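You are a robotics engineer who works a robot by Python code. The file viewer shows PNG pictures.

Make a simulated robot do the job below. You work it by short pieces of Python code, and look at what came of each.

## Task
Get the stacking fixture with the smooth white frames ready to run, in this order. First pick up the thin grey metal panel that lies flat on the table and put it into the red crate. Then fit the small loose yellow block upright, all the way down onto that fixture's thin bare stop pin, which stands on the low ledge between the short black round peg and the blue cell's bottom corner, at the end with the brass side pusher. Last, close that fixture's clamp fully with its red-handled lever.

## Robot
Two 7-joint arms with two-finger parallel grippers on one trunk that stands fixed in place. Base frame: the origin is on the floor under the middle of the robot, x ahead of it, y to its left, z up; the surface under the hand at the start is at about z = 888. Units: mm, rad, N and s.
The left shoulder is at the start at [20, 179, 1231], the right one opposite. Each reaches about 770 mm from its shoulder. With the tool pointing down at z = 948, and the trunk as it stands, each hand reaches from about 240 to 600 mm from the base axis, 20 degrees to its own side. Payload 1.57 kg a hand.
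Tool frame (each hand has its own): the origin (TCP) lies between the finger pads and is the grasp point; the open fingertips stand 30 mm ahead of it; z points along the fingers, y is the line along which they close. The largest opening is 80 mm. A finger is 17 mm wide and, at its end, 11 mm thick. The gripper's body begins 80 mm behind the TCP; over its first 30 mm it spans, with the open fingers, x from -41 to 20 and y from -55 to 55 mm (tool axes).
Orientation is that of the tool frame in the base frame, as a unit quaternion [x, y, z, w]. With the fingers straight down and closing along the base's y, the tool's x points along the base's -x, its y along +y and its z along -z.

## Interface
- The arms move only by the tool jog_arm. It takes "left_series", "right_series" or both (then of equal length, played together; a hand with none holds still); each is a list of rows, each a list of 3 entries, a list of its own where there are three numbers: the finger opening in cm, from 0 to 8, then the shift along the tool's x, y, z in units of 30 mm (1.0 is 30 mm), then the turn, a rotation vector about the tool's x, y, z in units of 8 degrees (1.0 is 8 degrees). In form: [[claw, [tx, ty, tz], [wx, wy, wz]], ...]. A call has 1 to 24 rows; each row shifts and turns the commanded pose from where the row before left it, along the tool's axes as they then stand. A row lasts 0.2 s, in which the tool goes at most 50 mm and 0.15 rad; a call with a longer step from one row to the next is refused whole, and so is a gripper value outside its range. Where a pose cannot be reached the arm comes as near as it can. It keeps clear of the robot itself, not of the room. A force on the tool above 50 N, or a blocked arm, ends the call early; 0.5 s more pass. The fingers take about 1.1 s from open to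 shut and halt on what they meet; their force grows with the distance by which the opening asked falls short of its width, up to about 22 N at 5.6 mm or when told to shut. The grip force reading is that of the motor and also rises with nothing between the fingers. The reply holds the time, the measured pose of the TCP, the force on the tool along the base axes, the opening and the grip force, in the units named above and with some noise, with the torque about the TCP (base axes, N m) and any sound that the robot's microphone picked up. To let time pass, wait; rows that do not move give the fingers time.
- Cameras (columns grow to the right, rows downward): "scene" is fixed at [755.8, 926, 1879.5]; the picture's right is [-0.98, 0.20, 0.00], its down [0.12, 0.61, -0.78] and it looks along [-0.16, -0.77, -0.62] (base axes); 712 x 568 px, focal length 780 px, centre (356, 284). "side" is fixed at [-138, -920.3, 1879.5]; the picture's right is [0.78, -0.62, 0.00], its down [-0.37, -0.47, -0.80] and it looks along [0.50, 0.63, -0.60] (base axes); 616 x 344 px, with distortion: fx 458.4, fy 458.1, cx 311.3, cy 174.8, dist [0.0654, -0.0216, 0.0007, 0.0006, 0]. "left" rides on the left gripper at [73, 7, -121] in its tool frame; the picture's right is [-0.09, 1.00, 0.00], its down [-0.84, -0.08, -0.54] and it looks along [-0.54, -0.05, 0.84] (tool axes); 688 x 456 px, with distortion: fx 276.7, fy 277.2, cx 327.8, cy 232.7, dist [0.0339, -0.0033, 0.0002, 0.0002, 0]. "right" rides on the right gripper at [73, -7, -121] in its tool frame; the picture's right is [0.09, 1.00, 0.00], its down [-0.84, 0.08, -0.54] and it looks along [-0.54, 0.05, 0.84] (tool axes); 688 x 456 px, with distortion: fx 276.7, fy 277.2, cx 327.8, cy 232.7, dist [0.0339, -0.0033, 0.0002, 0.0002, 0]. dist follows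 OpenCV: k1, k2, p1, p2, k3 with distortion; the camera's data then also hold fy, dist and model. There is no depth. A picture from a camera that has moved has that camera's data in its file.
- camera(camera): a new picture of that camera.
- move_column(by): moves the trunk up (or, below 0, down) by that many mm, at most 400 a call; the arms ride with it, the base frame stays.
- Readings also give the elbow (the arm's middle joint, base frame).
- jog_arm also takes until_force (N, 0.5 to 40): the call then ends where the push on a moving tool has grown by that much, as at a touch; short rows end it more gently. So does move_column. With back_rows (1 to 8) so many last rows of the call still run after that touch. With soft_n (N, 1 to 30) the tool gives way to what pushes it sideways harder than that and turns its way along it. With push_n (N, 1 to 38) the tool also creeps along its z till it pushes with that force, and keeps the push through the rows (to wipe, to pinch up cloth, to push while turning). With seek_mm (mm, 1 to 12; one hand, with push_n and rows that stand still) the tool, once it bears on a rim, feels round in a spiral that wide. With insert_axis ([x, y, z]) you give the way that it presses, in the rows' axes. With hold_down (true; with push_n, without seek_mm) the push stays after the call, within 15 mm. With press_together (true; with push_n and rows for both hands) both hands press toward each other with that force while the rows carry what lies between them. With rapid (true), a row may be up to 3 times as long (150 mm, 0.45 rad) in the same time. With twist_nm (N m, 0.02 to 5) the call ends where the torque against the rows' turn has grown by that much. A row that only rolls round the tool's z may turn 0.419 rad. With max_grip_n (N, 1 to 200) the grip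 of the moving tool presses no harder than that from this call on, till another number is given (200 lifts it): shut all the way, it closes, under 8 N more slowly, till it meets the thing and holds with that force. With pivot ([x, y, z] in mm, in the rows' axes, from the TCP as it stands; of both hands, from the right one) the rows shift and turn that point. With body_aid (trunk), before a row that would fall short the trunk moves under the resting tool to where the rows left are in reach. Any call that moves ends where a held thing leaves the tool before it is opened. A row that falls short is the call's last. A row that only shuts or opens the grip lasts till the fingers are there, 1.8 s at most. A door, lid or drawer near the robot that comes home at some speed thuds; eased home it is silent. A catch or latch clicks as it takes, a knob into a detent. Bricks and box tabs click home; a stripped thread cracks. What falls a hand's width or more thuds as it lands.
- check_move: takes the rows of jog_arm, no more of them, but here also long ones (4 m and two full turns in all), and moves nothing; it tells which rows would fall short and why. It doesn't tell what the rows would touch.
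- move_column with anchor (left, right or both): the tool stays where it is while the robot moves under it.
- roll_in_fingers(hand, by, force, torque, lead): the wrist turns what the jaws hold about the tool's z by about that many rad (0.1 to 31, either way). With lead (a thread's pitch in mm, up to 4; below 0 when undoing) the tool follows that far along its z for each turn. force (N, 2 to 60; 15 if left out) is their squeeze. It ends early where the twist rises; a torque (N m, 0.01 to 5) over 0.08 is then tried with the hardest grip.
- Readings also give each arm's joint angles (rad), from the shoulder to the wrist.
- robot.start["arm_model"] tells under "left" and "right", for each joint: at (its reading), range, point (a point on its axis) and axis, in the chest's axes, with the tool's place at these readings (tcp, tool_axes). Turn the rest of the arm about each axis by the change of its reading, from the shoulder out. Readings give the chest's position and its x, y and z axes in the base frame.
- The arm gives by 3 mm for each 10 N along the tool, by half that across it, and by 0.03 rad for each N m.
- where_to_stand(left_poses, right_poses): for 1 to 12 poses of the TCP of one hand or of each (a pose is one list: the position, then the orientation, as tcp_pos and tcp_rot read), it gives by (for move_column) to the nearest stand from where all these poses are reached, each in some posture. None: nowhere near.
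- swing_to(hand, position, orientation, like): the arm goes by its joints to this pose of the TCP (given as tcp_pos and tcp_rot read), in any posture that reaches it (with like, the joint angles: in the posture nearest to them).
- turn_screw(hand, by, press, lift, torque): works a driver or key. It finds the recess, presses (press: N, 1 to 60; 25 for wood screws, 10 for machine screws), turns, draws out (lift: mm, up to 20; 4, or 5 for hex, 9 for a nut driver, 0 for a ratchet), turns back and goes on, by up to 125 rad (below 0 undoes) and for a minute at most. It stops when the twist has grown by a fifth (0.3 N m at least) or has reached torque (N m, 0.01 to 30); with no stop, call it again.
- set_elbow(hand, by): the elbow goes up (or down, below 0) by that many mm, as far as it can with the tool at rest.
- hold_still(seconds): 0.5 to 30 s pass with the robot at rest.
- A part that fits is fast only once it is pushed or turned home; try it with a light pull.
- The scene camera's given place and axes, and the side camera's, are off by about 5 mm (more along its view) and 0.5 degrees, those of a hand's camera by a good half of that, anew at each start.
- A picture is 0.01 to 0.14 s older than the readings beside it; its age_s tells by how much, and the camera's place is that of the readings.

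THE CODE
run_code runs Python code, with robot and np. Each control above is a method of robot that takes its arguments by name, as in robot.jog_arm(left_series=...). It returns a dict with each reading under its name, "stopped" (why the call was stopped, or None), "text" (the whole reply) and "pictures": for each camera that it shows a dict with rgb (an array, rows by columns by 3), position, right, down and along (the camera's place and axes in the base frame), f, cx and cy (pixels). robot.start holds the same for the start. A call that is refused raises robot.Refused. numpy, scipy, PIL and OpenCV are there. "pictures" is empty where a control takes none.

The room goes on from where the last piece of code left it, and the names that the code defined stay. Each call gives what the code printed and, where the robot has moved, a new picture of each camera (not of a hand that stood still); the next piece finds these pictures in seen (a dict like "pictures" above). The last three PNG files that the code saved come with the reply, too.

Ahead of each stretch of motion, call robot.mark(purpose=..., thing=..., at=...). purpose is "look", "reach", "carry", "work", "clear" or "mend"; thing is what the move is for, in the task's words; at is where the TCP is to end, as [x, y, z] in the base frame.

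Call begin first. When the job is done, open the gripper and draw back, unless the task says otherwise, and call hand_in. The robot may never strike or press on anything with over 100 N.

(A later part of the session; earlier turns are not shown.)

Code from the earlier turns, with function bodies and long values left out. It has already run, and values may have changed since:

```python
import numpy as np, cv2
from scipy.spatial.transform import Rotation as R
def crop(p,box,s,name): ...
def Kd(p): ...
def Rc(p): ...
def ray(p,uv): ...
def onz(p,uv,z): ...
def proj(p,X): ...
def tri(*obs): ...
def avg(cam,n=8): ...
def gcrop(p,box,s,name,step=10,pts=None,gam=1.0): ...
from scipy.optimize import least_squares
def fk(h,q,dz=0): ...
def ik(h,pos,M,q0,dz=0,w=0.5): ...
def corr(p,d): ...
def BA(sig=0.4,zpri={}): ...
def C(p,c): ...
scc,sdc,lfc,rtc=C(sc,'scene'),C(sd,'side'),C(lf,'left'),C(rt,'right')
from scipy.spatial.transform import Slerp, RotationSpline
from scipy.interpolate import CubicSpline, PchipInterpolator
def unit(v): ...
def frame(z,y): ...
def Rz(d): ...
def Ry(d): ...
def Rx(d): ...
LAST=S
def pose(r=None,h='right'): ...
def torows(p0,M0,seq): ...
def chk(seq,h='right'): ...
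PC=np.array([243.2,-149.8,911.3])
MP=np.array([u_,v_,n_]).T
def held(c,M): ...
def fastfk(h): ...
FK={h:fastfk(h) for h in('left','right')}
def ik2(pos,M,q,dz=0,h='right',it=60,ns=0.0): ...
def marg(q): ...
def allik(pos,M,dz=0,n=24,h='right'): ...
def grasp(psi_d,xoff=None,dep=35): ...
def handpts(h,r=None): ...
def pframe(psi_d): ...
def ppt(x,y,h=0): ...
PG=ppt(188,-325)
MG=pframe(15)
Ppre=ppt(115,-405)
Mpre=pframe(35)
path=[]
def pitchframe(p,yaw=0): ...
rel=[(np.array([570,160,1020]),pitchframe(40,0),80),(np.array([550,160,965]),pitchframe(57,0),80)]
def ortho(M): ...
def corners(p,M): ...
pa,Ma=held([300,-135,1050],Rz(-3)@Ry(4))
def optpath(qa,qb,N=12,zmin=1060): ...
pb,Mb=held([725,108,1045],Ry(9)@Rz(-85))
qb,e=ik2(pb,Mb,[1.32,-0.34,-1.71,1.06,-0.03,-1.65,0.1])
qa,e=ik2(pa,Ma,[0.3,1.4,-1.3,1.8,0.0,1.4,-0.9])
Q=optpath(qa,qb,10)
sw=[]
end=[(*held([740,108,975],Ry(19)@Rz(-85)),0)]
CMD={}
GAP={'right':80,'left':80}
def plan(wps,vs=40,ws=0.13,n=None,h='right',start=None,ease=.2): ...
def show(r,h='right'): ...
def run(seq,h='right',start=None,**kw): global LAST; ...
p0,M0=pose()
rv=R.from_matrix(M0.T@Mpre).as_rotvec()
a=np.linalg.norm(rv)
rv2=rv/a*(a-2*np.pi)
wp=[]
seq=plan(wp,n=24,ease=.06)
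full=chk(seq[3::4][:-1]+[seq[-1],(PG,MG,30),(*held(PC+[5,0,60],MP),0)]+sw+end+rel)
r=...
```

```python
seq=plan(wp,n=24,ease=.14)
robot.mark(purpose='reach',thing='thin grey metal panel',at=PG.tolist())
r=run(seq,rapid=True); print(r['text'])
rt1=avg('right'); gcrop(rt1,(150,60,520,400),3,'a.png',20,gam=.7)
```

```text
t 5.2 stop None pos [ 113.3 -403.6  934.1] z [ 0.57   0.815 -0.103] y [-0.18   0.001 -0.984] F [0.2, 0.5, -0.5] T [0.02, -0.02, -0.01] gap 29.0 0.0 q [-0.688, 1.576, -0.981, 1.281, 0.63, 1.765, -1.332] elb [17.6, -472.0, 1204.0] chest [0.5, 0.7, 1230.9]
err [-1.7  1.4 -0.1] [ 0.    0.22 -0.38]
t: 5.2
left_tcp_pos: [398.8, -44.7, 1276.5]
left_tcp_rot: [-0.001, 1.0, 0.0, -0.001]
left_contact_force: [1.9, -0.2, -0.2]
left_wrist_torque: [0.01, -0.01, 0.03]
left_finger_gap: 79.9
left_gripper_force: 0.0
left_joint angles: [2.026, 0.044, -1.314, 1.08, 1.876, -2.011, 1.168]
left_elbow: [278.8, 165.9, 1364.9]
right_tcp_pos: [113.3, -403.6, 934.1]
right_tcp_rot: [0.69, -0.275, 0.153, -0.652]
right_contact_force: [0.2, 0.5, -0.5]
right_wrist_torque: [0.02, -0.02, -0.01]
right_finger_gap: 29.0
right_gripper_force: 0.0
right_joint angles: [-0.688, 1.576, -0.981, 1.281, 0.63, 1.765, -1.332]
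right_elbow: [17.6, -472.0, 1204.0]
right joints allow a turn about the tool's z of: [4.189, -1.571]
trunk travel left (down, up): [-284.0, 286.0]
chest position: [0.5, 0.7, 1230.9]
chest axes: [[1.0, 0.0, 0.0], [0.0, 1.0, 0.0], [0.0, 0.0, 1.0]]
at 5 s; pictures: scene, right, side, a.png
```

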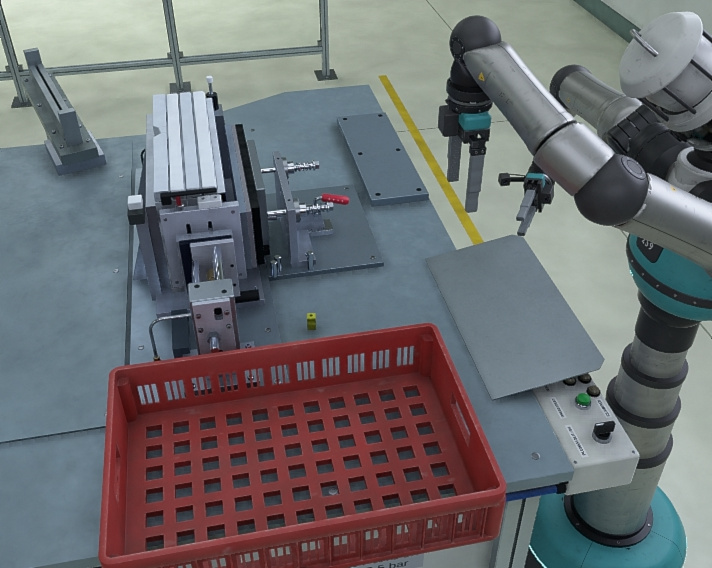

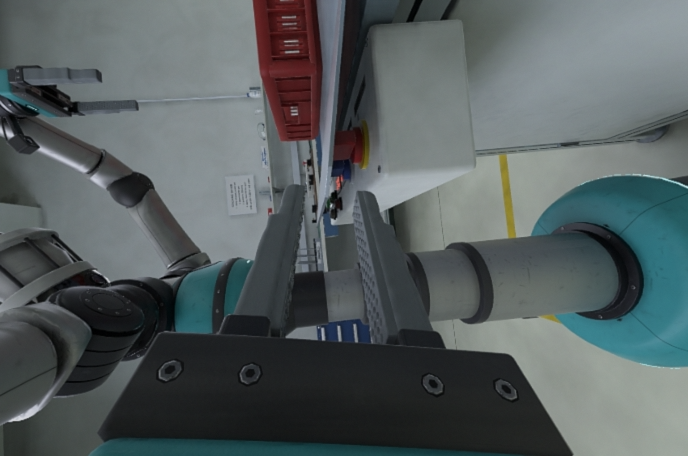

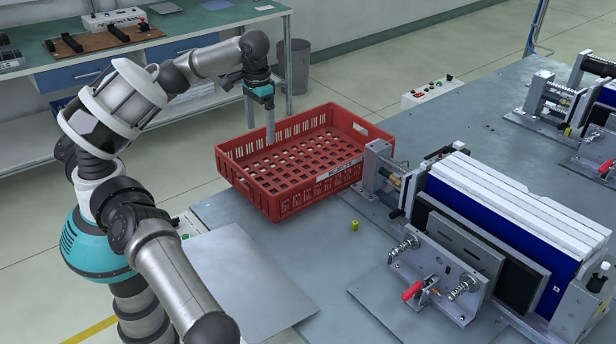

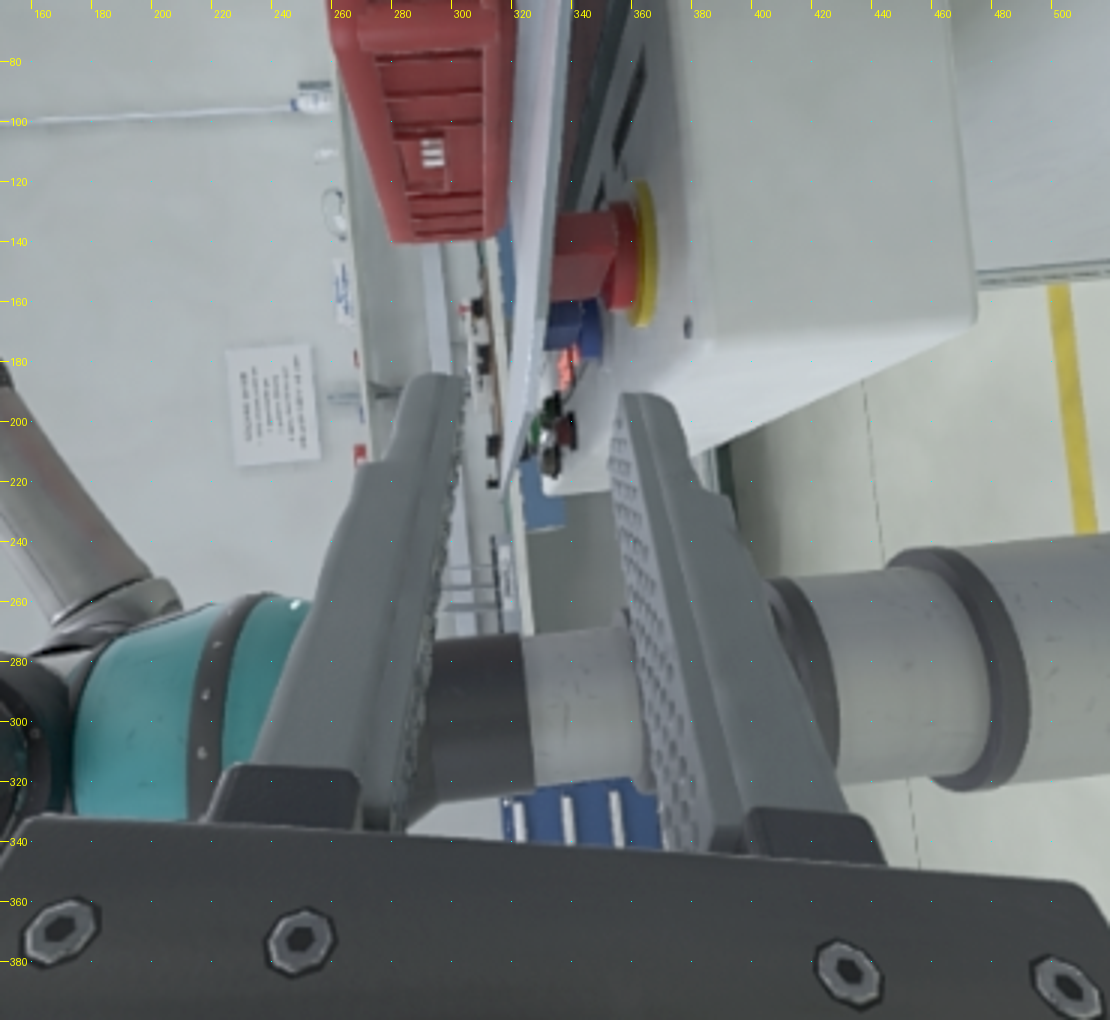

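```python
r1=C(rt1,'right')
def onx(p,uv,x): o,v=ray(p,uv); return o+v*(x-o[0])/v[0]
def ony(p,uv,y): o,v=ray(p,uv); return o+v*(y-o[1])/v[1]
print(r1['position'])
for nme,uv in {'screw':(379,168.5),'yel1':(364,120),'yel2':(364,168),'yelfront':(368.5,144),'boxcorner':(385,175),'boxfar':(371,25)}.items(): print(nme,onz(r1,uv,885).round(),onx(r1,uv,160).round(),onx(r1,uv,152).round(),onx(r1,uv,195).round(),onx(r1,uv,268).round())
pts=[proj(r1,ppt(*a)) for a in [(156,-360),(139,-342),(200,-360),(250,-360),(139,42),(156,60),(348,60)]]
print(np.array(pts))
gcrop(rt1,(290,0,410,230),6,'a.png',10,pts=pts,gam=.7)
```

```text
[ 102.969 -546.048  942.508]
screw [ 156. -333.  885.] [ 160. -319.  881.] [ 152. -351.  890.] [ 195. -179.  843.] [268. 112. 765.]
yel1 [ 210. -299.  885.] [ 160. -415.  912.] [ 152. -433.  916.] [ 195. -334.  893.] [ 268. -166.  854.]
yel2 [ 172. -279.  885.] [ 160. -325.  895.] [ 152. -356.  902.] [ 195. -189.  866.] [268.  95. 805.]
yelfront [ 185. -307.  885.] [ 160. -380.  903.] [ 152. -404.  908.] [ 195. -279.  878.] [268. -67. 827.]
boxcorner [ 148. -348.  885.] [ 160. -293.  869.] [ 152. -328.  879.] [ 195. -137.  824.] [268. 187. 730.]
boxfar [ 257. -350.  885.] [ 160. -473.  921.] [ 152. -483.  924.] [ 195. -429.  908.] [ 268. -335.  881.]
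[[327.756 163.449]
 [324.517 193.468]
 [333.052  98.541]
 [339.052  24.869]
 [316.514 226.046]
 [317.036 218.722]
 [324.257 131.128]]
at 5 s; pictures: a.png
```

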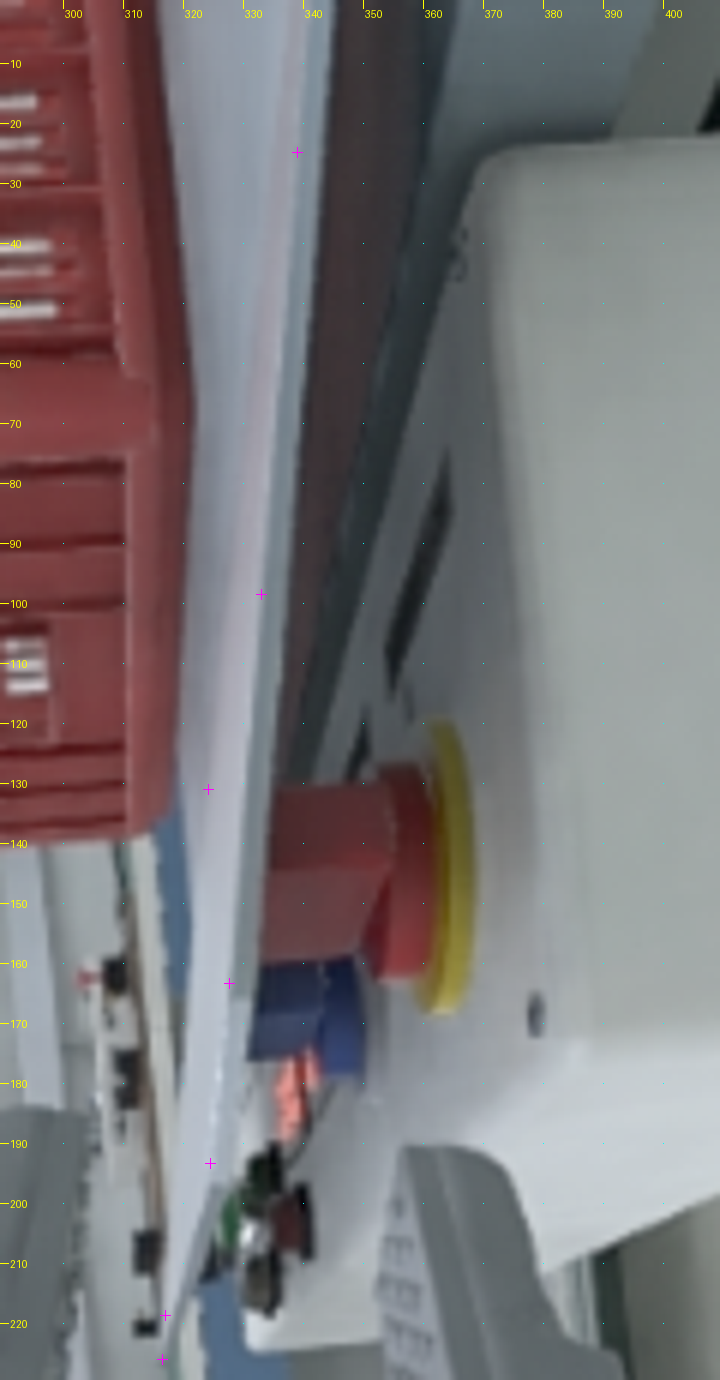

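```python
MG=pframe(18); PG=ppt(219,-310,-0.8)
wp=[(ppt(180,-378,0),pframe(25),19),(PG-MG[:,2]*38,MG,17),(PG,MG,17)]
seq=plan(wp,vs=16,ws=.05)
print(len(seq))
for p,M,g in seq: print(p.round(),(p+M@[-8.5,0,30]).round(),round(g))
r=chk(seq)
pa,Ma=held([290,-135,1050],Rz(-3)@Ry(4))
qa,e=ik2(pa,Ma,[0.3,1.4,-1.3,1.8,0.0,1.4,-0.9])
pb,Mb=held([725,114,1050],Ry(9)@Rz(-88))
qb,e=ik2(pb,Mb,[1.32,-0.34,-1.71,1.06,-0.03,-1.65,0.1])
Q=optpath(qa,qb,10);sw=[]
for q in Q:
    p,M,ps,_=FK['right'](q); M=ortho(M); sw.append((p,M,0)); print(q.round(2),p.round(),M[:,2].round(2),ps[[3,5]].round().tolist(),corners(p,M).round().astype(int).tolist())
end=[(*held([745,114,980],Ry(19)@Rz(-88)),0)]
full=chk(wp+[(*held(PC+[5,0,60],MP),0)]+sw+end+rel)
if 'every row' in r['text']:
    robot.mark(purpose='reach',thing='thin grey metal panel',at=PG.tolist())
    r=run(seq)
    rt2=avg('right',4); gcrop(rt2,(200,60,480,360),4,'a.png',20,gam=.7)
```

```text
13
[ 116. -403.  934.] [ 126. -374.  932.] 28
[ 125. -402.  932.] [ 134. -372.  931.] 27
[ 138. -398.  930.] [ 147. -368.  928.] 25
[ 152. -393.  928.] [ 160. -363.  926.] 23
[ 166. -387.  925.] [ 172. -356.  924.] 21
[ 179. -379.  923.] [ 184. -348.  922.] 19
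[ 189. -371.  921.] [ 193. -340.  920.] 18
[ 198. -361.  919.] [ 200. -330.  919.] 18
[ 206. -349.  917.] [ 207. -318.  917.] 17
[ 212. -335.  916.] [ 213. -304.  916.] 17
[ 216. -321.  915.] [ 217. -290.  915.] 17
[ 218. -313.  915.] [ 219. -282.  915.] 17
[ 219. -310.  915.] [ 220. -279.  915.] 17
every row is in reach
[ 0.3   1.79 -1.22  1.8   0.36  1.31 -0.9 ] [ 257. -294. 1051.] [ 0.36  0.93 -0.02] [[19.0, -469.0, 1270.0], [182.0, -490.0, 1055.0]] [[384, -350, 1043], [406, 69, 1043], [196, 80, 1057], [174, -339, 1057]]
[ 0.49  1.66 -1.16  1.86  0.33  1.03 -0.78] [ 327. -252. 1063.] [ 0.42  0.91 -0.02] [[31.0, -471.0, 1236.0], [240.0, -443.0, 1067.0]] [[450, -317, 1062], [499, 100, 1054], [290, 125, 1058], [242, -292, 1066]]
[ 0.65  1.51 -1.14  1.9   0.27  0.72 -0.65] [ 390. -210. 1075.] [ 0.5   0.87 -0.04] [[56.0, -468.0, 1204.0], [286.0, -392.0, 1083.0]] [[507, -285, 1076], [592, 126, 1060], [386, 169, 1061], [301, -242, 1078]]
[ 0.78  1.35 -1.14  1.94  0.19  0.4  -0.53] [ 445. -167. 1086.] [ 0.59  0.81 -0.07] [[92.0, -457.0, 1176.0], [322.0, -336.0, 1100.0]] [[553, -254, 1087], [683, 144, 1060], [483, 210, 1064], [354, -189, 1091]]
[ 0.9   1.16 -1.17  1.95  0.09  0.06 -0.42] [ 493. -122. 1095.] [ 0.69  0.72 -0.09] [[136.0, -436.0, 1153.0], [349.0, -274.0, 1113.0]] [[589, -223, 1096], [769, 155, 1060], [580, 246, 1066], [399, -132, 1102]]
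[ 1.    0.96 -1.23  1.93 -0.01 -0.27 -0.32] [ 533.  -76. 1101.] [ 0.79  0.61 -0.11] [[184.0, -402.0, 1137.0], [368.0, -205.0, 1123.0]] [[612, -190, 1102], [846, 156, 1060], [673, 274, 1067], [439, -72, 1109]]
[ 1.09  0.74 -1.31  1.88 -0.11 -0.61 -0.22] [ 564.  -30. 1104.] [ 0.87  0.47 -0.11] [[231.0, -354.0, 1129.0], [380.0, -129.0, 1128.0]] [[623, -155, 1105], [911, 147, 1060], [759, 293, 1067], [471, -10, 1113]]
[ 1.17  0.5  -1.41  1.76 -0.18 -0.93 -0.13] [ 584.   17. 1104.] [ 0.94  0.31 -0.12] [[271.0, -293.0, 1130.0], [385.0, -48.0, 1129.0]] [[620, -117, 1106], [957, 129, 1058], [834, 299, 1065], [497, 53, 1113]]
[ 1.24  0.23 -1.51  1.57 -0.18 -1.21 -0.04] [ 591.   61. 1097.] [ 0.98  0.12 -0.14] [[295.0, -218.0, 1139.0], [385.0, 36.0, 1126.0]] [[601, -77, 1099], [978, 99, 1044], [890, 290, 1053], [513, 113, 1108]]
[ 1.29 -0.04 -1.6   1.31 -0.12 -1.44  0.06] [ 585.  102. 1087.] [ 0.98 -0.08 -0.15] [[299.0, -138.0, 1150.0], [379.0, 119.0, 1119.0]] [[567, -36, 1090], [971, 61, 1027], [923, 265, 1035], [519, 168, 1098]]
[ 1.31 -0.32 -1.7   0.98 -0.03 -1.59  0.13] [ 566.  133. 1074.] [ 0.95 -0.28 -0.15] [[277.0, -59.0, 1158.0], [366.0, 191.0, 1106.0]] [[521, 2, 1082], [936, 16, 1017], [929, 226, 1018], [514, 212, 1083]]
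every row is in reach
t 8.1 stop None pos [ 220.2 -310.7  917.2] z [ 0.303  0.952 -0.053] y [-0.167 -0.002 -0.986] F [0.3, 0.0, -0.8] T [0.0, 0.0, -0.02] gap 16.0 0.2 q [-0.276, 1.398, -0.735, 1.381, 0.105, 1.438, -0.866] elb [21.1, -461.3, 1157.6] chest [0.6, 0.7, 1230.9]
err [ 1.3 -0.7  2.4] [-0.11 -0.52  0.13]
at 8 s; pictures: scene, right, side, a.png
```

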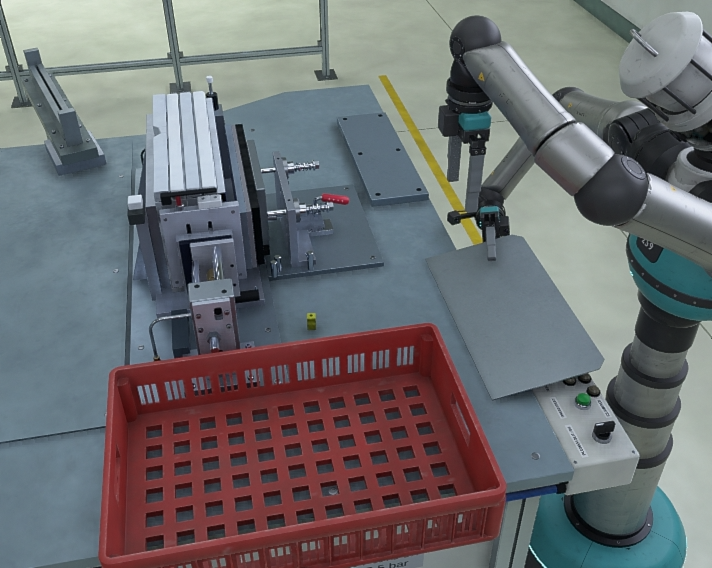

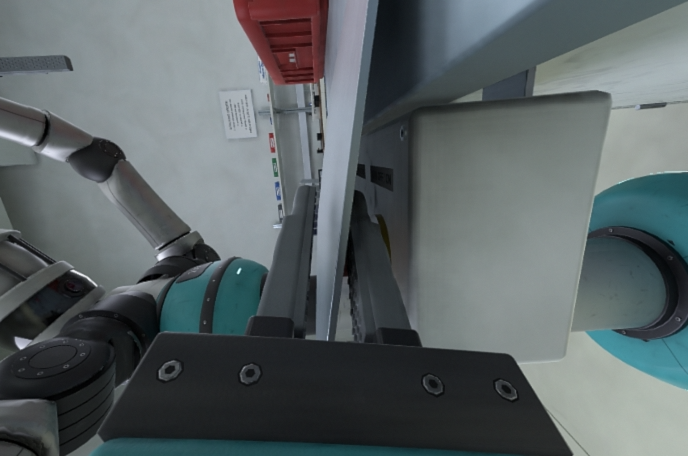

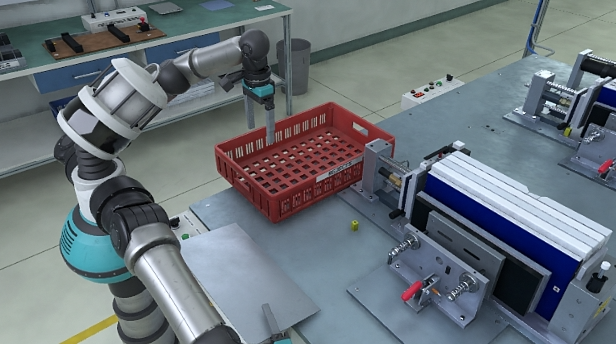

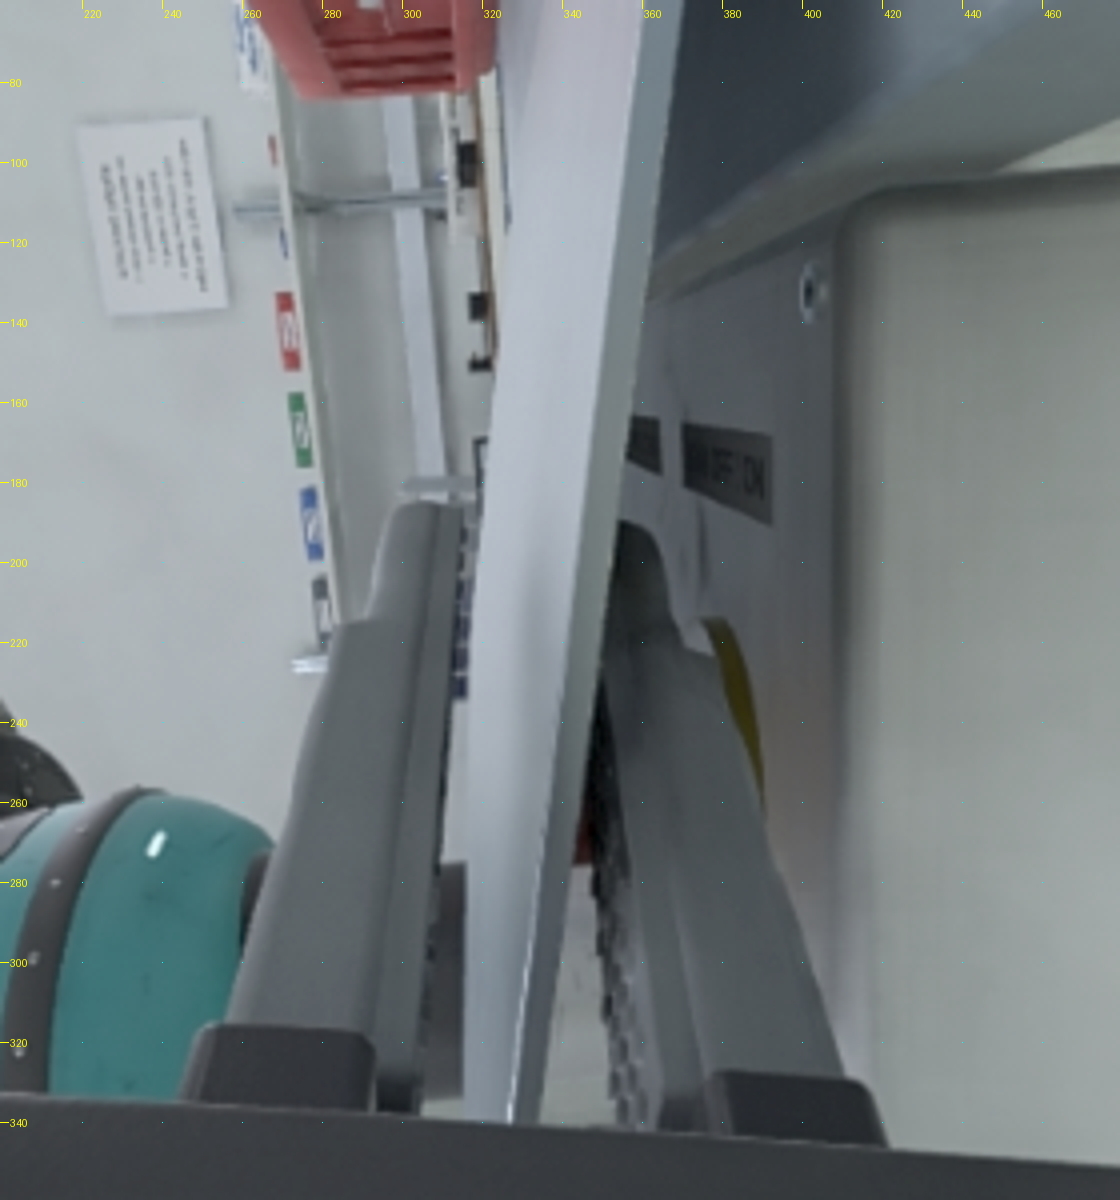

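```python
r=robot.jog_arm(right_series=[[0,[0,0,0],[0,0,0]]]);LAST=r;show(r);GAP['right']=0
PGm,MGm=pose()
PG,MG=PGm,MGm
pl,Ml=held(PC+[10,3,65],Ry(8))
robot.mark(purpose='carry',thing='thin grey metal panel',at=[585,135,1035])
seq=plan([(pl,Ml,0)],vs=14,ease=.3);print(len(seq))
r=run(seq)
```

```text
t 8.9 stop None pos [ 219.4 -311.8  916.3] z [ 0.3    0.952 -0.06 ] y [-0.17  -0.009 -0.985] F [0.1, 0.7, -0.3] T [-0.11, -0.06, 0.01] gap 2.9 22.6 q [-0.278, 1.398, -0.735, 1.381, 0.103, 1.436, -0.867] elb [21.1, -461.3, 1157.6] chest [0.6, 0.6, 1230.9]
7
t 11.3 stop None pos [ 229.4 -307.8  978.7] z [ 0.298  0.954 -0.043] y [-0.131 -0.004 -0.991] F [-0.2, 0.4, -7.3] T [-1.15, 0.17, -0.03] gap 2.9 21.9 q [-0.333, 1.639, -0.745, 1.585, 0.297, 1.419, -0.962] elb [36.4, -469.8, 1224.3] chest [0.8, 0.6, 1230.9]
err [ 0.2  1.  -1.7] [ 0.32 -0.11  0.25]
at 11 s; pictures: scene, right, side
```

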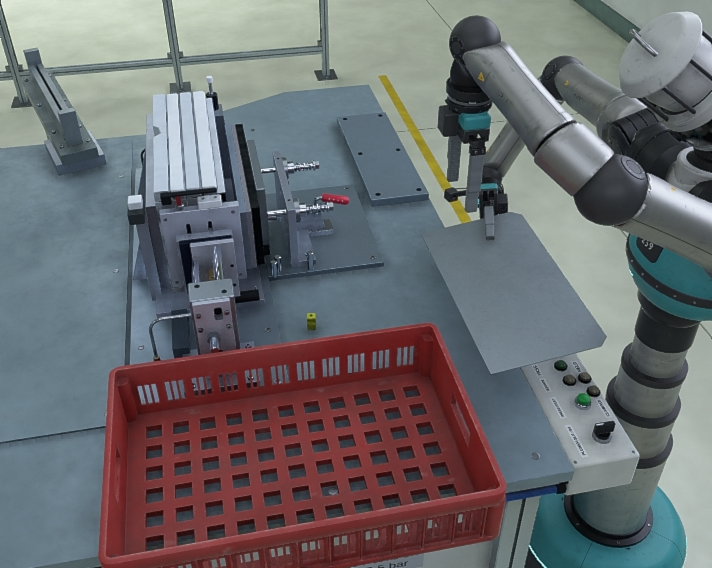

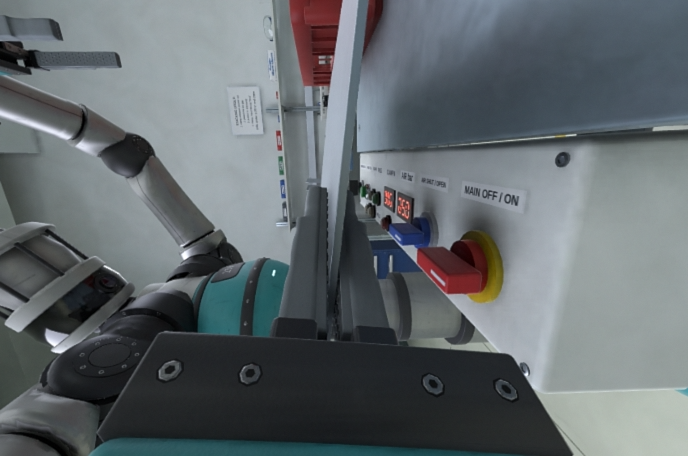

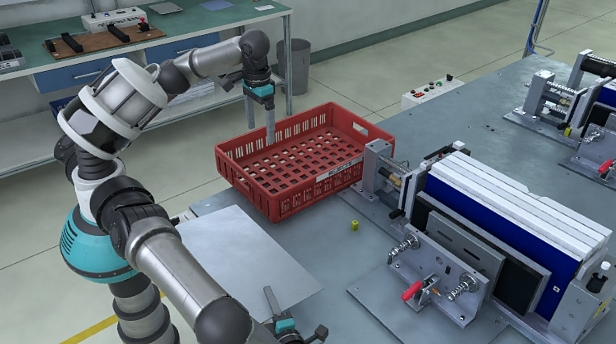

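```python
p,M=pose();cn=corners(p,M);print(cn.round(),proj(scc,cn).round(1),proj(sdc,cn).round(1))
print(tri((scc,(423,235.5)),(sdc,(324,288))),tri((scc,(491.5,373.5)),(sdc,(237,205))))
pa,Ma=held([295,-130,1055],Rz(-3)@Ry(4))
qa,e=ik2(pa,Ma,[0.3,1.4,-1.3,1.8,0.0,1.4,-0.9])
pb,Mb=held([722,116,1055],Ry(8)@Rz(-88))
qb,e=ik2(pb,Mb,[1.32,-0.34,-1.71,1.06,-0.03,-1.65,0.1])
Q=optpath(qa,qb,10);sw=[]
for q in Q:
    p,M,ps,_=FK['right'](q); M=ortho(M); sw.append((p,M,0))
seq=plan(sw,n=24,ease=.2)
rows=torows(*pose(),seq);print(max(np.linalg.norm(x[1])*30 for x in rows),max(np.linalg.norm(x[2])*np.radians(8) for x in rows))
for p,M,g in seq[::2]: print(p.round(),corners(p,M).round().astype(int).tolist())
r=chk(seq)
end=[(*held([745,116,980],Ry(19)@Rz(-88)),0)]
full=chk(seq[1::2]+end+rel)
```

```text
[[ 358. -355.  960.]
 [ 356.   65.  962.]
 [ 148.   64.  991.]
 [ 150. -356.  989.]] [[422.4 234.2]
 [491.8 373.1]
 [611.1 341.7]
 [518.7 210.3]] [[322.5 289.1]
 [234.5 203.3]
 [169.  225.8]
 [251.3 327.9]]
(array([ 359.9, -353.4,  959.3]), [[-1.5, -0.5], [-1.2, 0.4]]) (array([357.3,  59.8, 957.6]), [[-1.9, -0.3], [-1.0, 0.2]])
38.06951149611313 0.1237276367326532
[ 230. -308.  983.] [[358, -355, 964], [357, 65, 967], [149, 64, 995], [150, -356, 993]]
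[ 236. -305. 1014.] [[364, -354, 998], [369, 66, 1000], [160, 68, 1024], [155, -352, 1022]]
[ 270. -286. 1060.] [[395, -342, 1051], [421, 77, 1050], [212, 90, 1063], [186, -329, 1064]]
[ 334. -247. 1068.] [[456, -311, 1065], [509, 106, 1055], [301, 132, 1060], [248, -284, 1070]]
[ 396. -204. 1079.] [[511, -279, 1078], [603, 131, 1060], [398, 177, 1064], [306, -233, 1082]]
[ 454. -156. 1089.] [[559, -245, 1088], [702, 149, 1060], [504, 221, 1066], [362, -173, 1094]]
[ 507. -102. 1098.] [[596, -207, 1097], [801, 158, 1060], [618, 261, 1068], [413, -104, 1105]]
[ 552.  -41. 1103.] [[617, -162, 1102], [893, 152, 1060], [736, 291, 1069], [460, -23, 1111]]
[ 579.   23. 1103.] [[613, -111, 1102], [957, 127, 1057], [838, 300, 1066], [495, 63, 1111]]
[ 584.   79. 1094.] [[584, -59, 1093], [974, 87, 1039], [902, 284, 1050], [512, 137, 1104]]
[ 574.  117. 1085.] [[546, -18, 1087], [957, 45, 1028], [926, 252, 1034], [515, 189, 1093]]
[ 563.  133. 1079.] [[521, 1, 1084], [936, 21, 1025], [927, 231, 1027], [511, 211, 1086]]
every row is in reach
every row is in reach
at 11 s; pictures: scene, side
```

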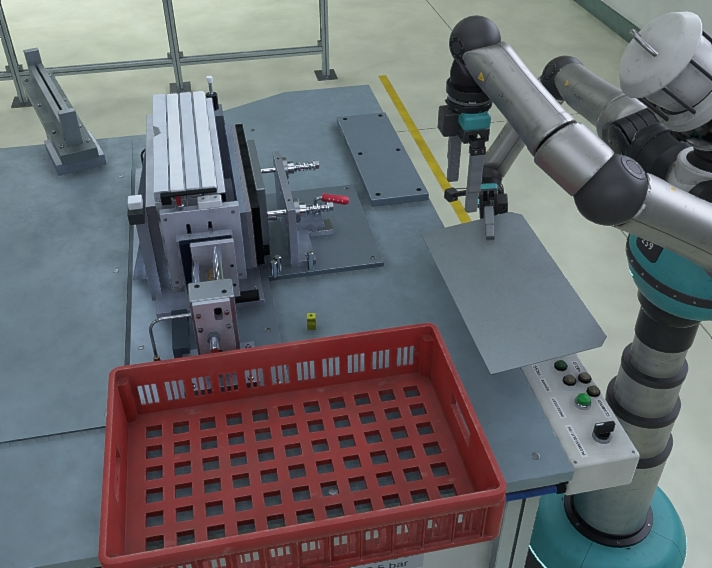

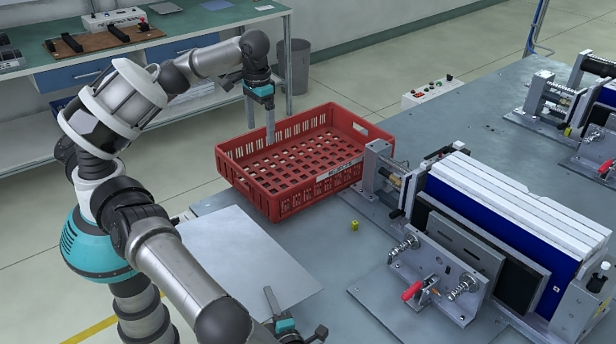

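```python
robot.mark(purpose='carry',thing='thin grey metal panel',at=[585,135,1035])
r=run(seq)
p,M=pose();cn=corners(p,M);print(cn.round())
B={c:avg(c,3) for c in('scene','side','left')}
gcrop(B['scene'],(60,250,560,568),2.5,'a.png',20,pts=proj(scc,cn))
gcrop(B['side'],(200,70,420,240),5,'b.png',20,pts=proj(sdc,cn))
gcrop(B['left'],(280,40,688,380),3,'c.png',20,pts=proj(C(B['left'],'left'),cn))
```

```text
t 17.2 stop None pos [ 561.7  135.7 1078.7] z [ 0.951 -0.271 -0.149] y [-0.153  0.004 -0.988] F [-0.3, 0.0, -7.2] T [0.11, 1.14, 0.02] gap 2.9 21.7 q [1.262, -0.319, -1.616, 1.0, -0.122, -1.602, 0.079] elb [274.7, -60.4, 1147.8] chest [1.1, 1.8, 1230.7]
err [0.8 1.1 0.3] [0.65 0.32 0.02]
[[ 519.    5. 1083.]
 [ 934.   20. 1022.]
 [ 927.  230. 1026.]
 [ 511.  215. 1086.]]
at 17 s; pictures: scene, right, side, a.png, b.png, c.png
```

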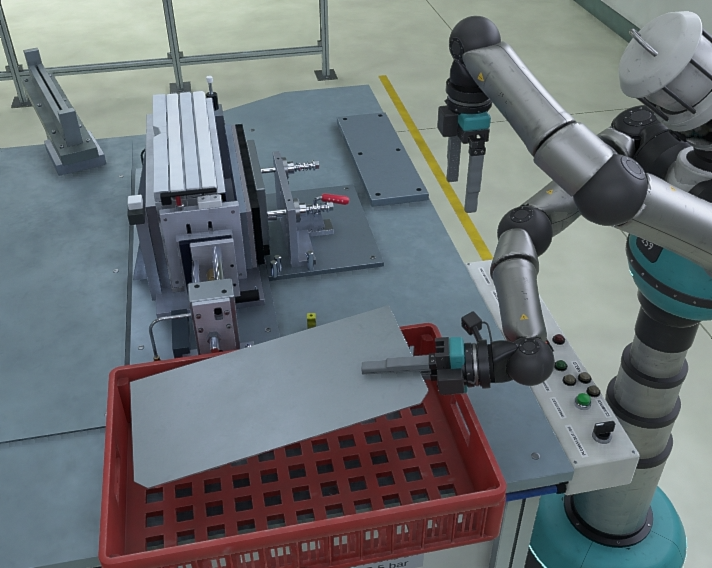

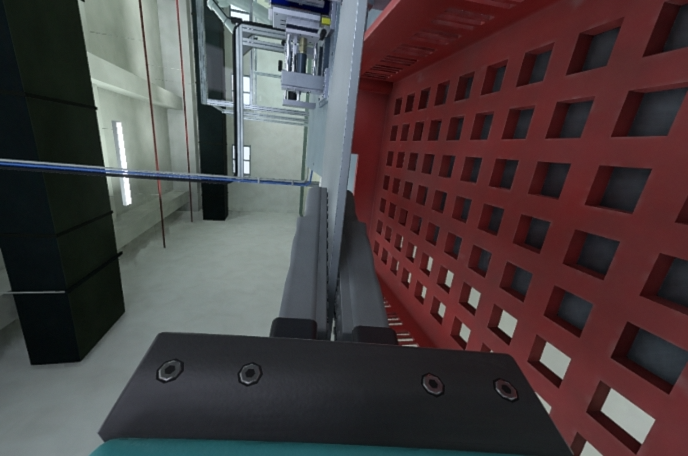

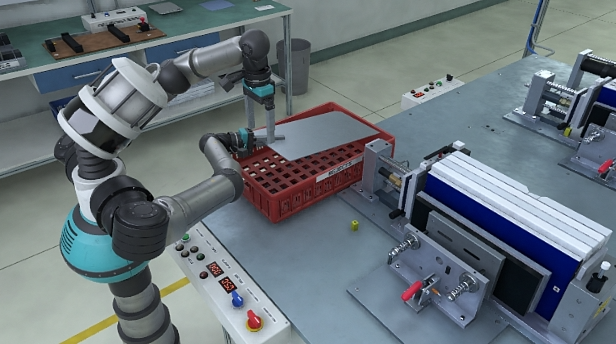

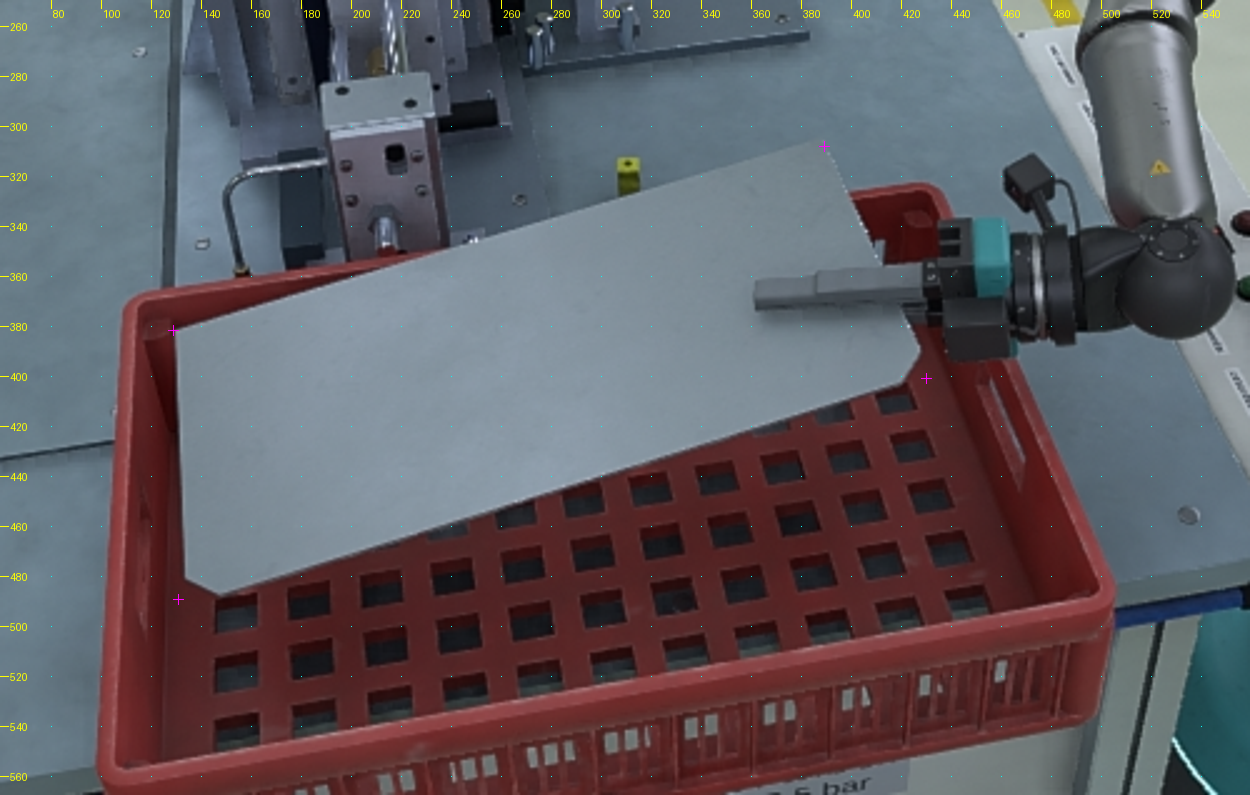

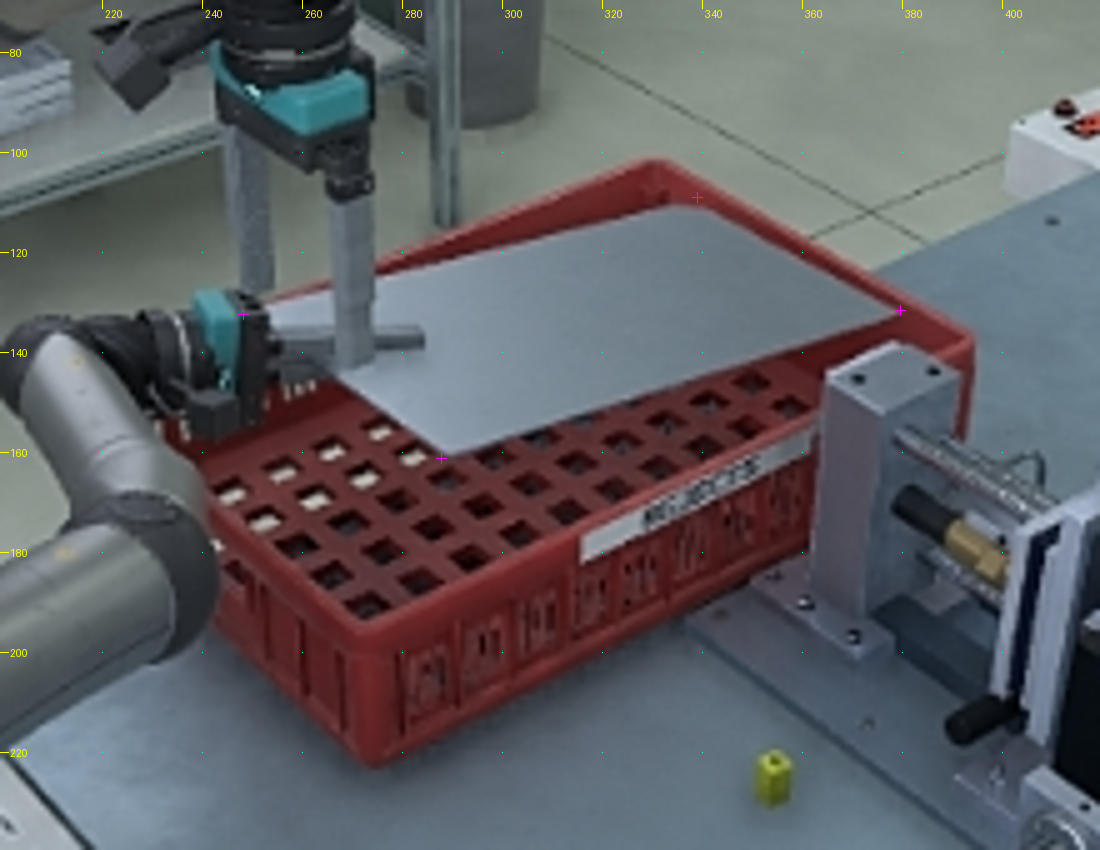

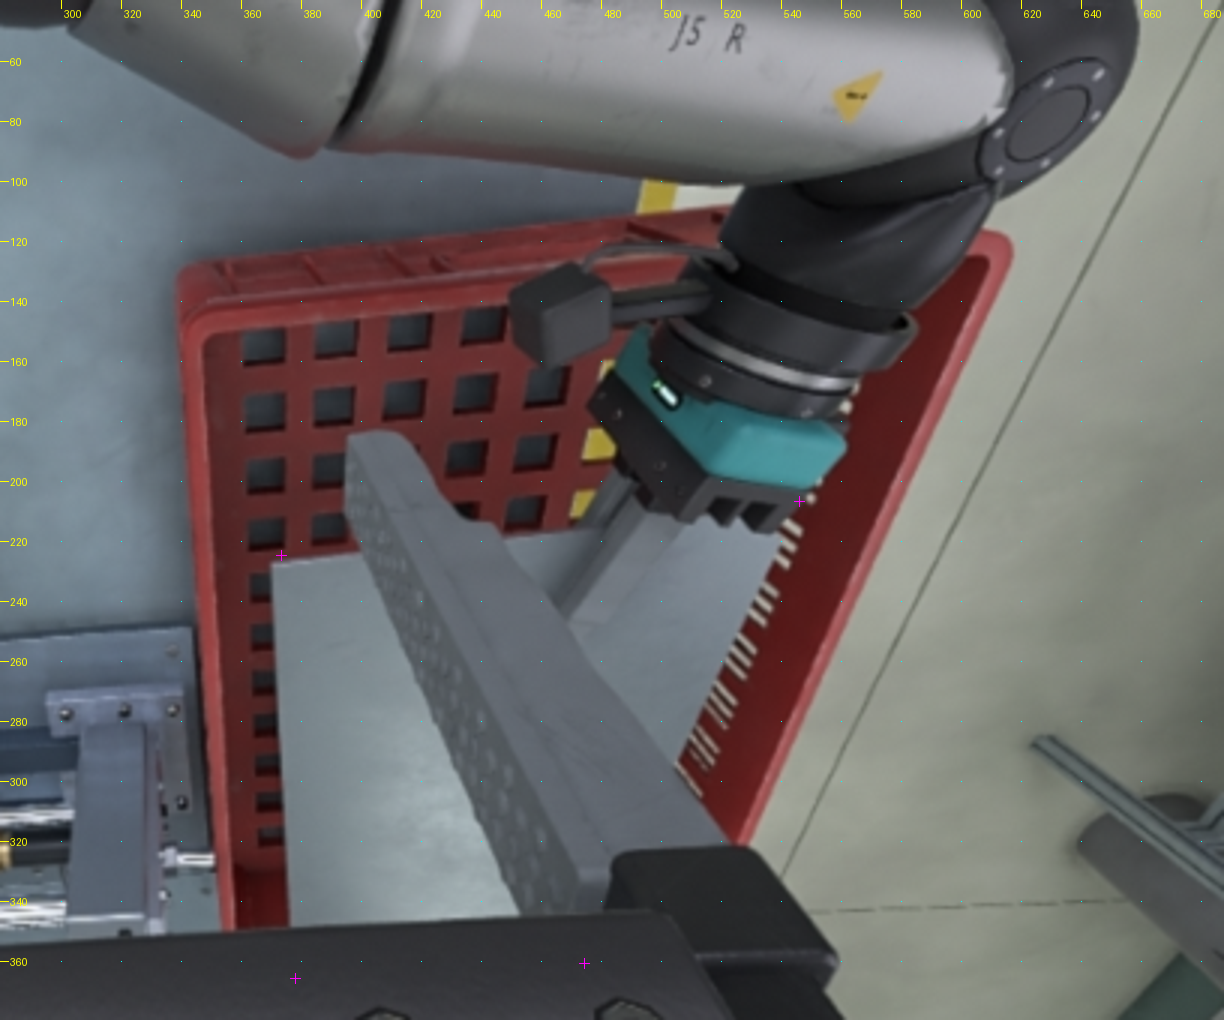

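```python
print(tri((scc,(386.5,394)),(lfc,(368,177.3))),tri((scc,(153.5,431)),(lfc,(370.5,317.5)),(sdc,(357.5,150.8))))
print('rim corner in NR',tri((scc,(428,328)),(lfc,(348,152))))
ZF=903
LOC=np.array([[105,-210,0],[105,210,0],[-105,210,0],[-105,-210,0]])
def panel_at(al,yaw=2,far=(946,124)):
    M=Rz(yaw)@Ry(al)@Rz(-90); c=np.array([far[0],far[1],ZF+3])-M@[0,210,0]; return c,M
def handcloud(p,M,g):
    pts=[]
    for z in np.arange(-80,31,5):
        th=11 if z>5 else 15
        for x in (-8.5,8.5):
            for s in (-1,1): pts.append((x,s*(g/2+th),z))
    for z in np.arange(-125,-79,5):
        for x in (-41,20):
            for s in (-1,1): pts.append((x,s*(max(g/2+15,45) if x>0 else 25),z))
        for s in (-1,1): pts.append((-20,s*max(g/2+15,45),z))
    for z in np.arange(-240,-124,5):
        for a in np.arange(0,6.28,.3): pts.append((40*np.cos(a),40*np.sin(a),z))
    for x in (60,100):
        for y in (-22,10):
            for z in (-115,-150): pts.append((x,y,z))
    return p+np.array(pts)@M.T
def clr(p,M,g):
    c=handcloud(p,M,g)
    d1=np.hypot(np.maximum(np.maximum(c[:,0]-442,431-c[:,0]),0),np.maximum(c[:,2]-1011,0)).min()
    d2=np.hypot(np.maximum(c[:,1]+23,0),np.maximum(c[:,2]-1011,0)).min()
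    return round(d1),round(d2),round(c[:,2].min()-ZF)
for al in (17,18,19,20):
    p,M=held(*panel_at(al)); print(al,p.round(),clr(p,M,3),corners(p,M).round().tolist(),ik2(p,M,LAST['right_joint angles']))
# release: contact point E on the panel's near edge stays on the lower finger's face, s mm from its tip
def relpose(al,pit,yaw,s,g):
    c,Mp=panel_at(al); E=c+Mp@[-40,-210,-3]
    M=pitchframe(pit,yaw); return E-M@[0,g/2,30-s],M,g
REL=[(16.5,27,-13,80,30),(14,38,-9,74,56),(11,47,-5,62,70),(7.5,54,-2,42,70),(4,58,0,19,70),(1.6,60,0,0,70)]
q=np.array(LAST['right_joint angles'])
for a in REL:
    p,M,g=relpose(*a); q,e=ik2(p,M,q); print(a,p.round(),clr(p,M,g),'need gap',round(a[3]*np.tan(np.radians(a[1]-a[0]))+3/np.cos(np.radians(a[1]-a[0]))),q.round(2),round(e,1))
chk([(*held(*panel_at(18.5)),0)]+[relpose(*a) for a in REL])
```

```text
(array([523.7,  19.8, 903.9]), [[-0.0, -0.0], [0.0, -0.0]]) (array([892.3,  43.2, 931.9]), [[12.6, -3.1], [10.9, 3.1], [7.3, 2.9]])
rim corner in NR (array([ 442.9,  -20.1, 1005. ]), [[0.3, 0.1], [-0.2, 0.4]])
17 [ 590.  136. 1015.] (8, 101, 90) [[548.0, 5.0, 1029.0], [950.0, 19.0, 906.0], [942.0, 229.0, 906.0], [541.0, 215.0, 1029.0]] (array([ 1.189, -0.401, -1.598,  0.615, -0.062, -1.341,  0.039]), np.float64(31.32288610962623))
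18 [ 592.  136. 1022.] (17, 105, 97) [[550.0, 5.0, 1036.0], [950.0, 19.0, 906.0], [942.0, 229.0, 906.0], [543.0, 215.0, 1036.0]] (array([ 1.208, -0.401, -1.586,  0.622, -0.034, -1.343,  0.013]), np.float64(29.670018795151563))
19 [ 594.  136. 1028.] (24, 109, 103) [[553.0, 5.0, 1043.0], [950.0, 19.0, 906.0], [942.0, 229.0, 906.0], [545.0, 215.0, 1043.0]] (array([ 1.228, -0.401, -1.573,  0.624, -0.006, -1.344, -0.014]), np.float64(29.25680180691687))
20 [ 596.  136. 1034.] (32, 114, 108) [[555.0, 5.0, 1050.0], [950.0, 19.0, 906.0], [942.0, 229.0, 906.0], [548.0, 215.0, 1050.0]] (array([ 1.247, -0.401, -1.56 ,  0.622,  0.021, -1.344, -0.041]), np.float64(30.07614552185055))
(16.5, 27, -13, 80, 30) [ 591.  138. 1013.] (25, 99, 73) need gap 18 [ 1.22 -0.37 -1.48  0.74  0.08 -1.32 -0.02] 0.0
(14, 38, -9, 74, 56) [ 588.  142. 1000.] (35, 96, 47) need gap 36 [ 1.24 -0.34 -1.38  0.76  0.25 -1.28 -0.19] 0.0
(11, 47, -5, 62, 70) [579. 145. 984.] (31, 91, 27) need gap 49 [ 1.24 -0.33 -1.31  0.73  0.39 -1.26 -0.35] 0.0
(7.5, 54, -2, 42, 70) [563. 148. 969.] (23, 86, 14) need gap 49 [ 1.22 -0.32 -1.27  0.75  0.49 -1.29 -0.45] 0.0
(4, 58, 0, 19, 70) [550. 149. 960.] (14, 83, 7) need gap 31 [ 1.21 -0.3  -1.25  0.79  0.54 -1.32 -0.5 ] 0.0
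(1.6, 60, 0, 0, 70) [540. 149. 958.] (9, 84, 6) need gap 6 [ 1.2  -0.29 -1.24  0.82  0.56 -1.36 -0.5 ] 0.0
right hand would fall short: row 1 (row 1: joint 2 at its end (1 is at the shoulder); short by 8.0 mm and 0.017 rad; another posture of the arm reaches the last pose; with body_aid the robot looks for a place from which the rows are in reach)
at 17 s; pictures: scene, side
```

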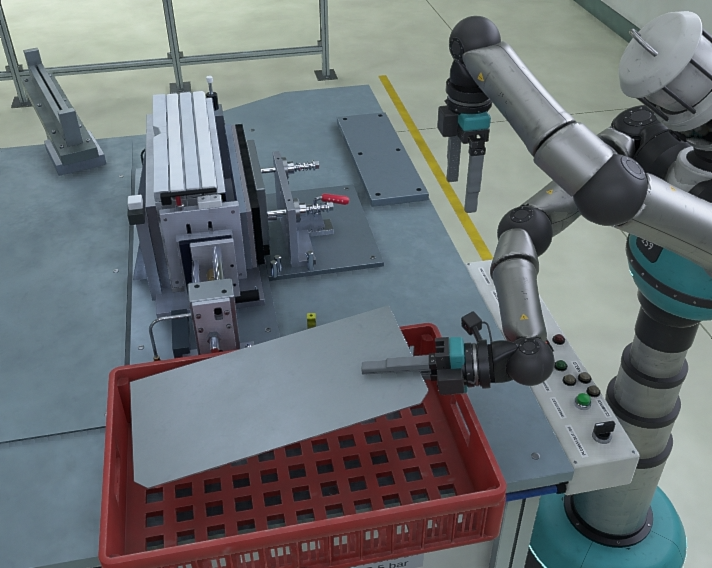

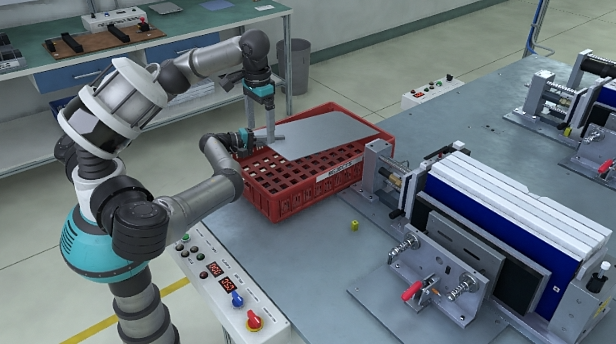

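```python
ZF=904
def panel_at(al,yaw=4,far=(941,121)):
    M=Rz(yaw)@Ry(al)@Rz(-90); c=np.array([far[0],far[1],ZF+3])-M@[0,210,0]; return c,M
pd,Md=held(*panel_at(18.5)); pd=pd+[0,0,3]
print(pd,clr(pd,Md,3),corners(pd,Md).round())
REL=[(16.5,27,-11,80,30),(14,38,-7,74,56),(11,48,-3,61,70),(7.5,56,0,40,70),(4,61,2,17,70),(1.8,63,3,0,70),(1.8,63,3,-15,70)]
for a in REL: print(relpose(*a)[0].round(),clr(*relpose(*a)))
seq=plan([(pd,Md,0)],vs=10,ws=.035,ease=.3);print(len(seq))
r=chk(seq+[relpose(*a) for a in REL])
if 'every row' in r['text']:
    robot.mark(purpose='carry',thing='thin grey metal panel',at=pd.tolist())
    r=run(seq); print(corners(*pose()).round())
```

```text
[ 587.618  120.657 1028.728] (20, 92, 103) [[ 551.  -12. 1043.]
 [ 948.   16.  910.]
 [ 934.  226.  910.]
 [ 536.  198. 1043.]]
[ 586.  123. 1014.] (23, 82, 73)
[ 582.  126. 1001.] (32, 81, 47)
[573. 130. 985.] (29, 78, 28)
[557. 132. 970.] (23, 73, 16)
[544. 133. 962.] (15, 71, 9)
[537. 133. 960.] (11, 70, 8)
[530. 132. 973.] (11, 80, 22)
9
every row is in reach
t 20.2 stop None pos [ 589.5  118.  1032. ] z [ 0.921 -0.246 -0.301] y [-0.319 -0.036 -0.947] F [-0.1, -1.0, -7.4] T [0.04, 1.1, -0.01] gap 2.9 22.2 q [1.223, -0.293, -1.574, 0.885, -0.028, -1.428, -0.023] elb [273.0, -69.6, 1139.9] chest [1.2, 1.6, 1230.7]
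err [ 1.9 -2.7  3.3] [-0.4  -0.32 -0.07]
[[ 553.  -14. 1047.]
 [ 951.   12.  916.]
 [ 936.  222.  914.]
 [ 538.  195. 1046.]]
at 20 s; pictures: scene, right, side
```

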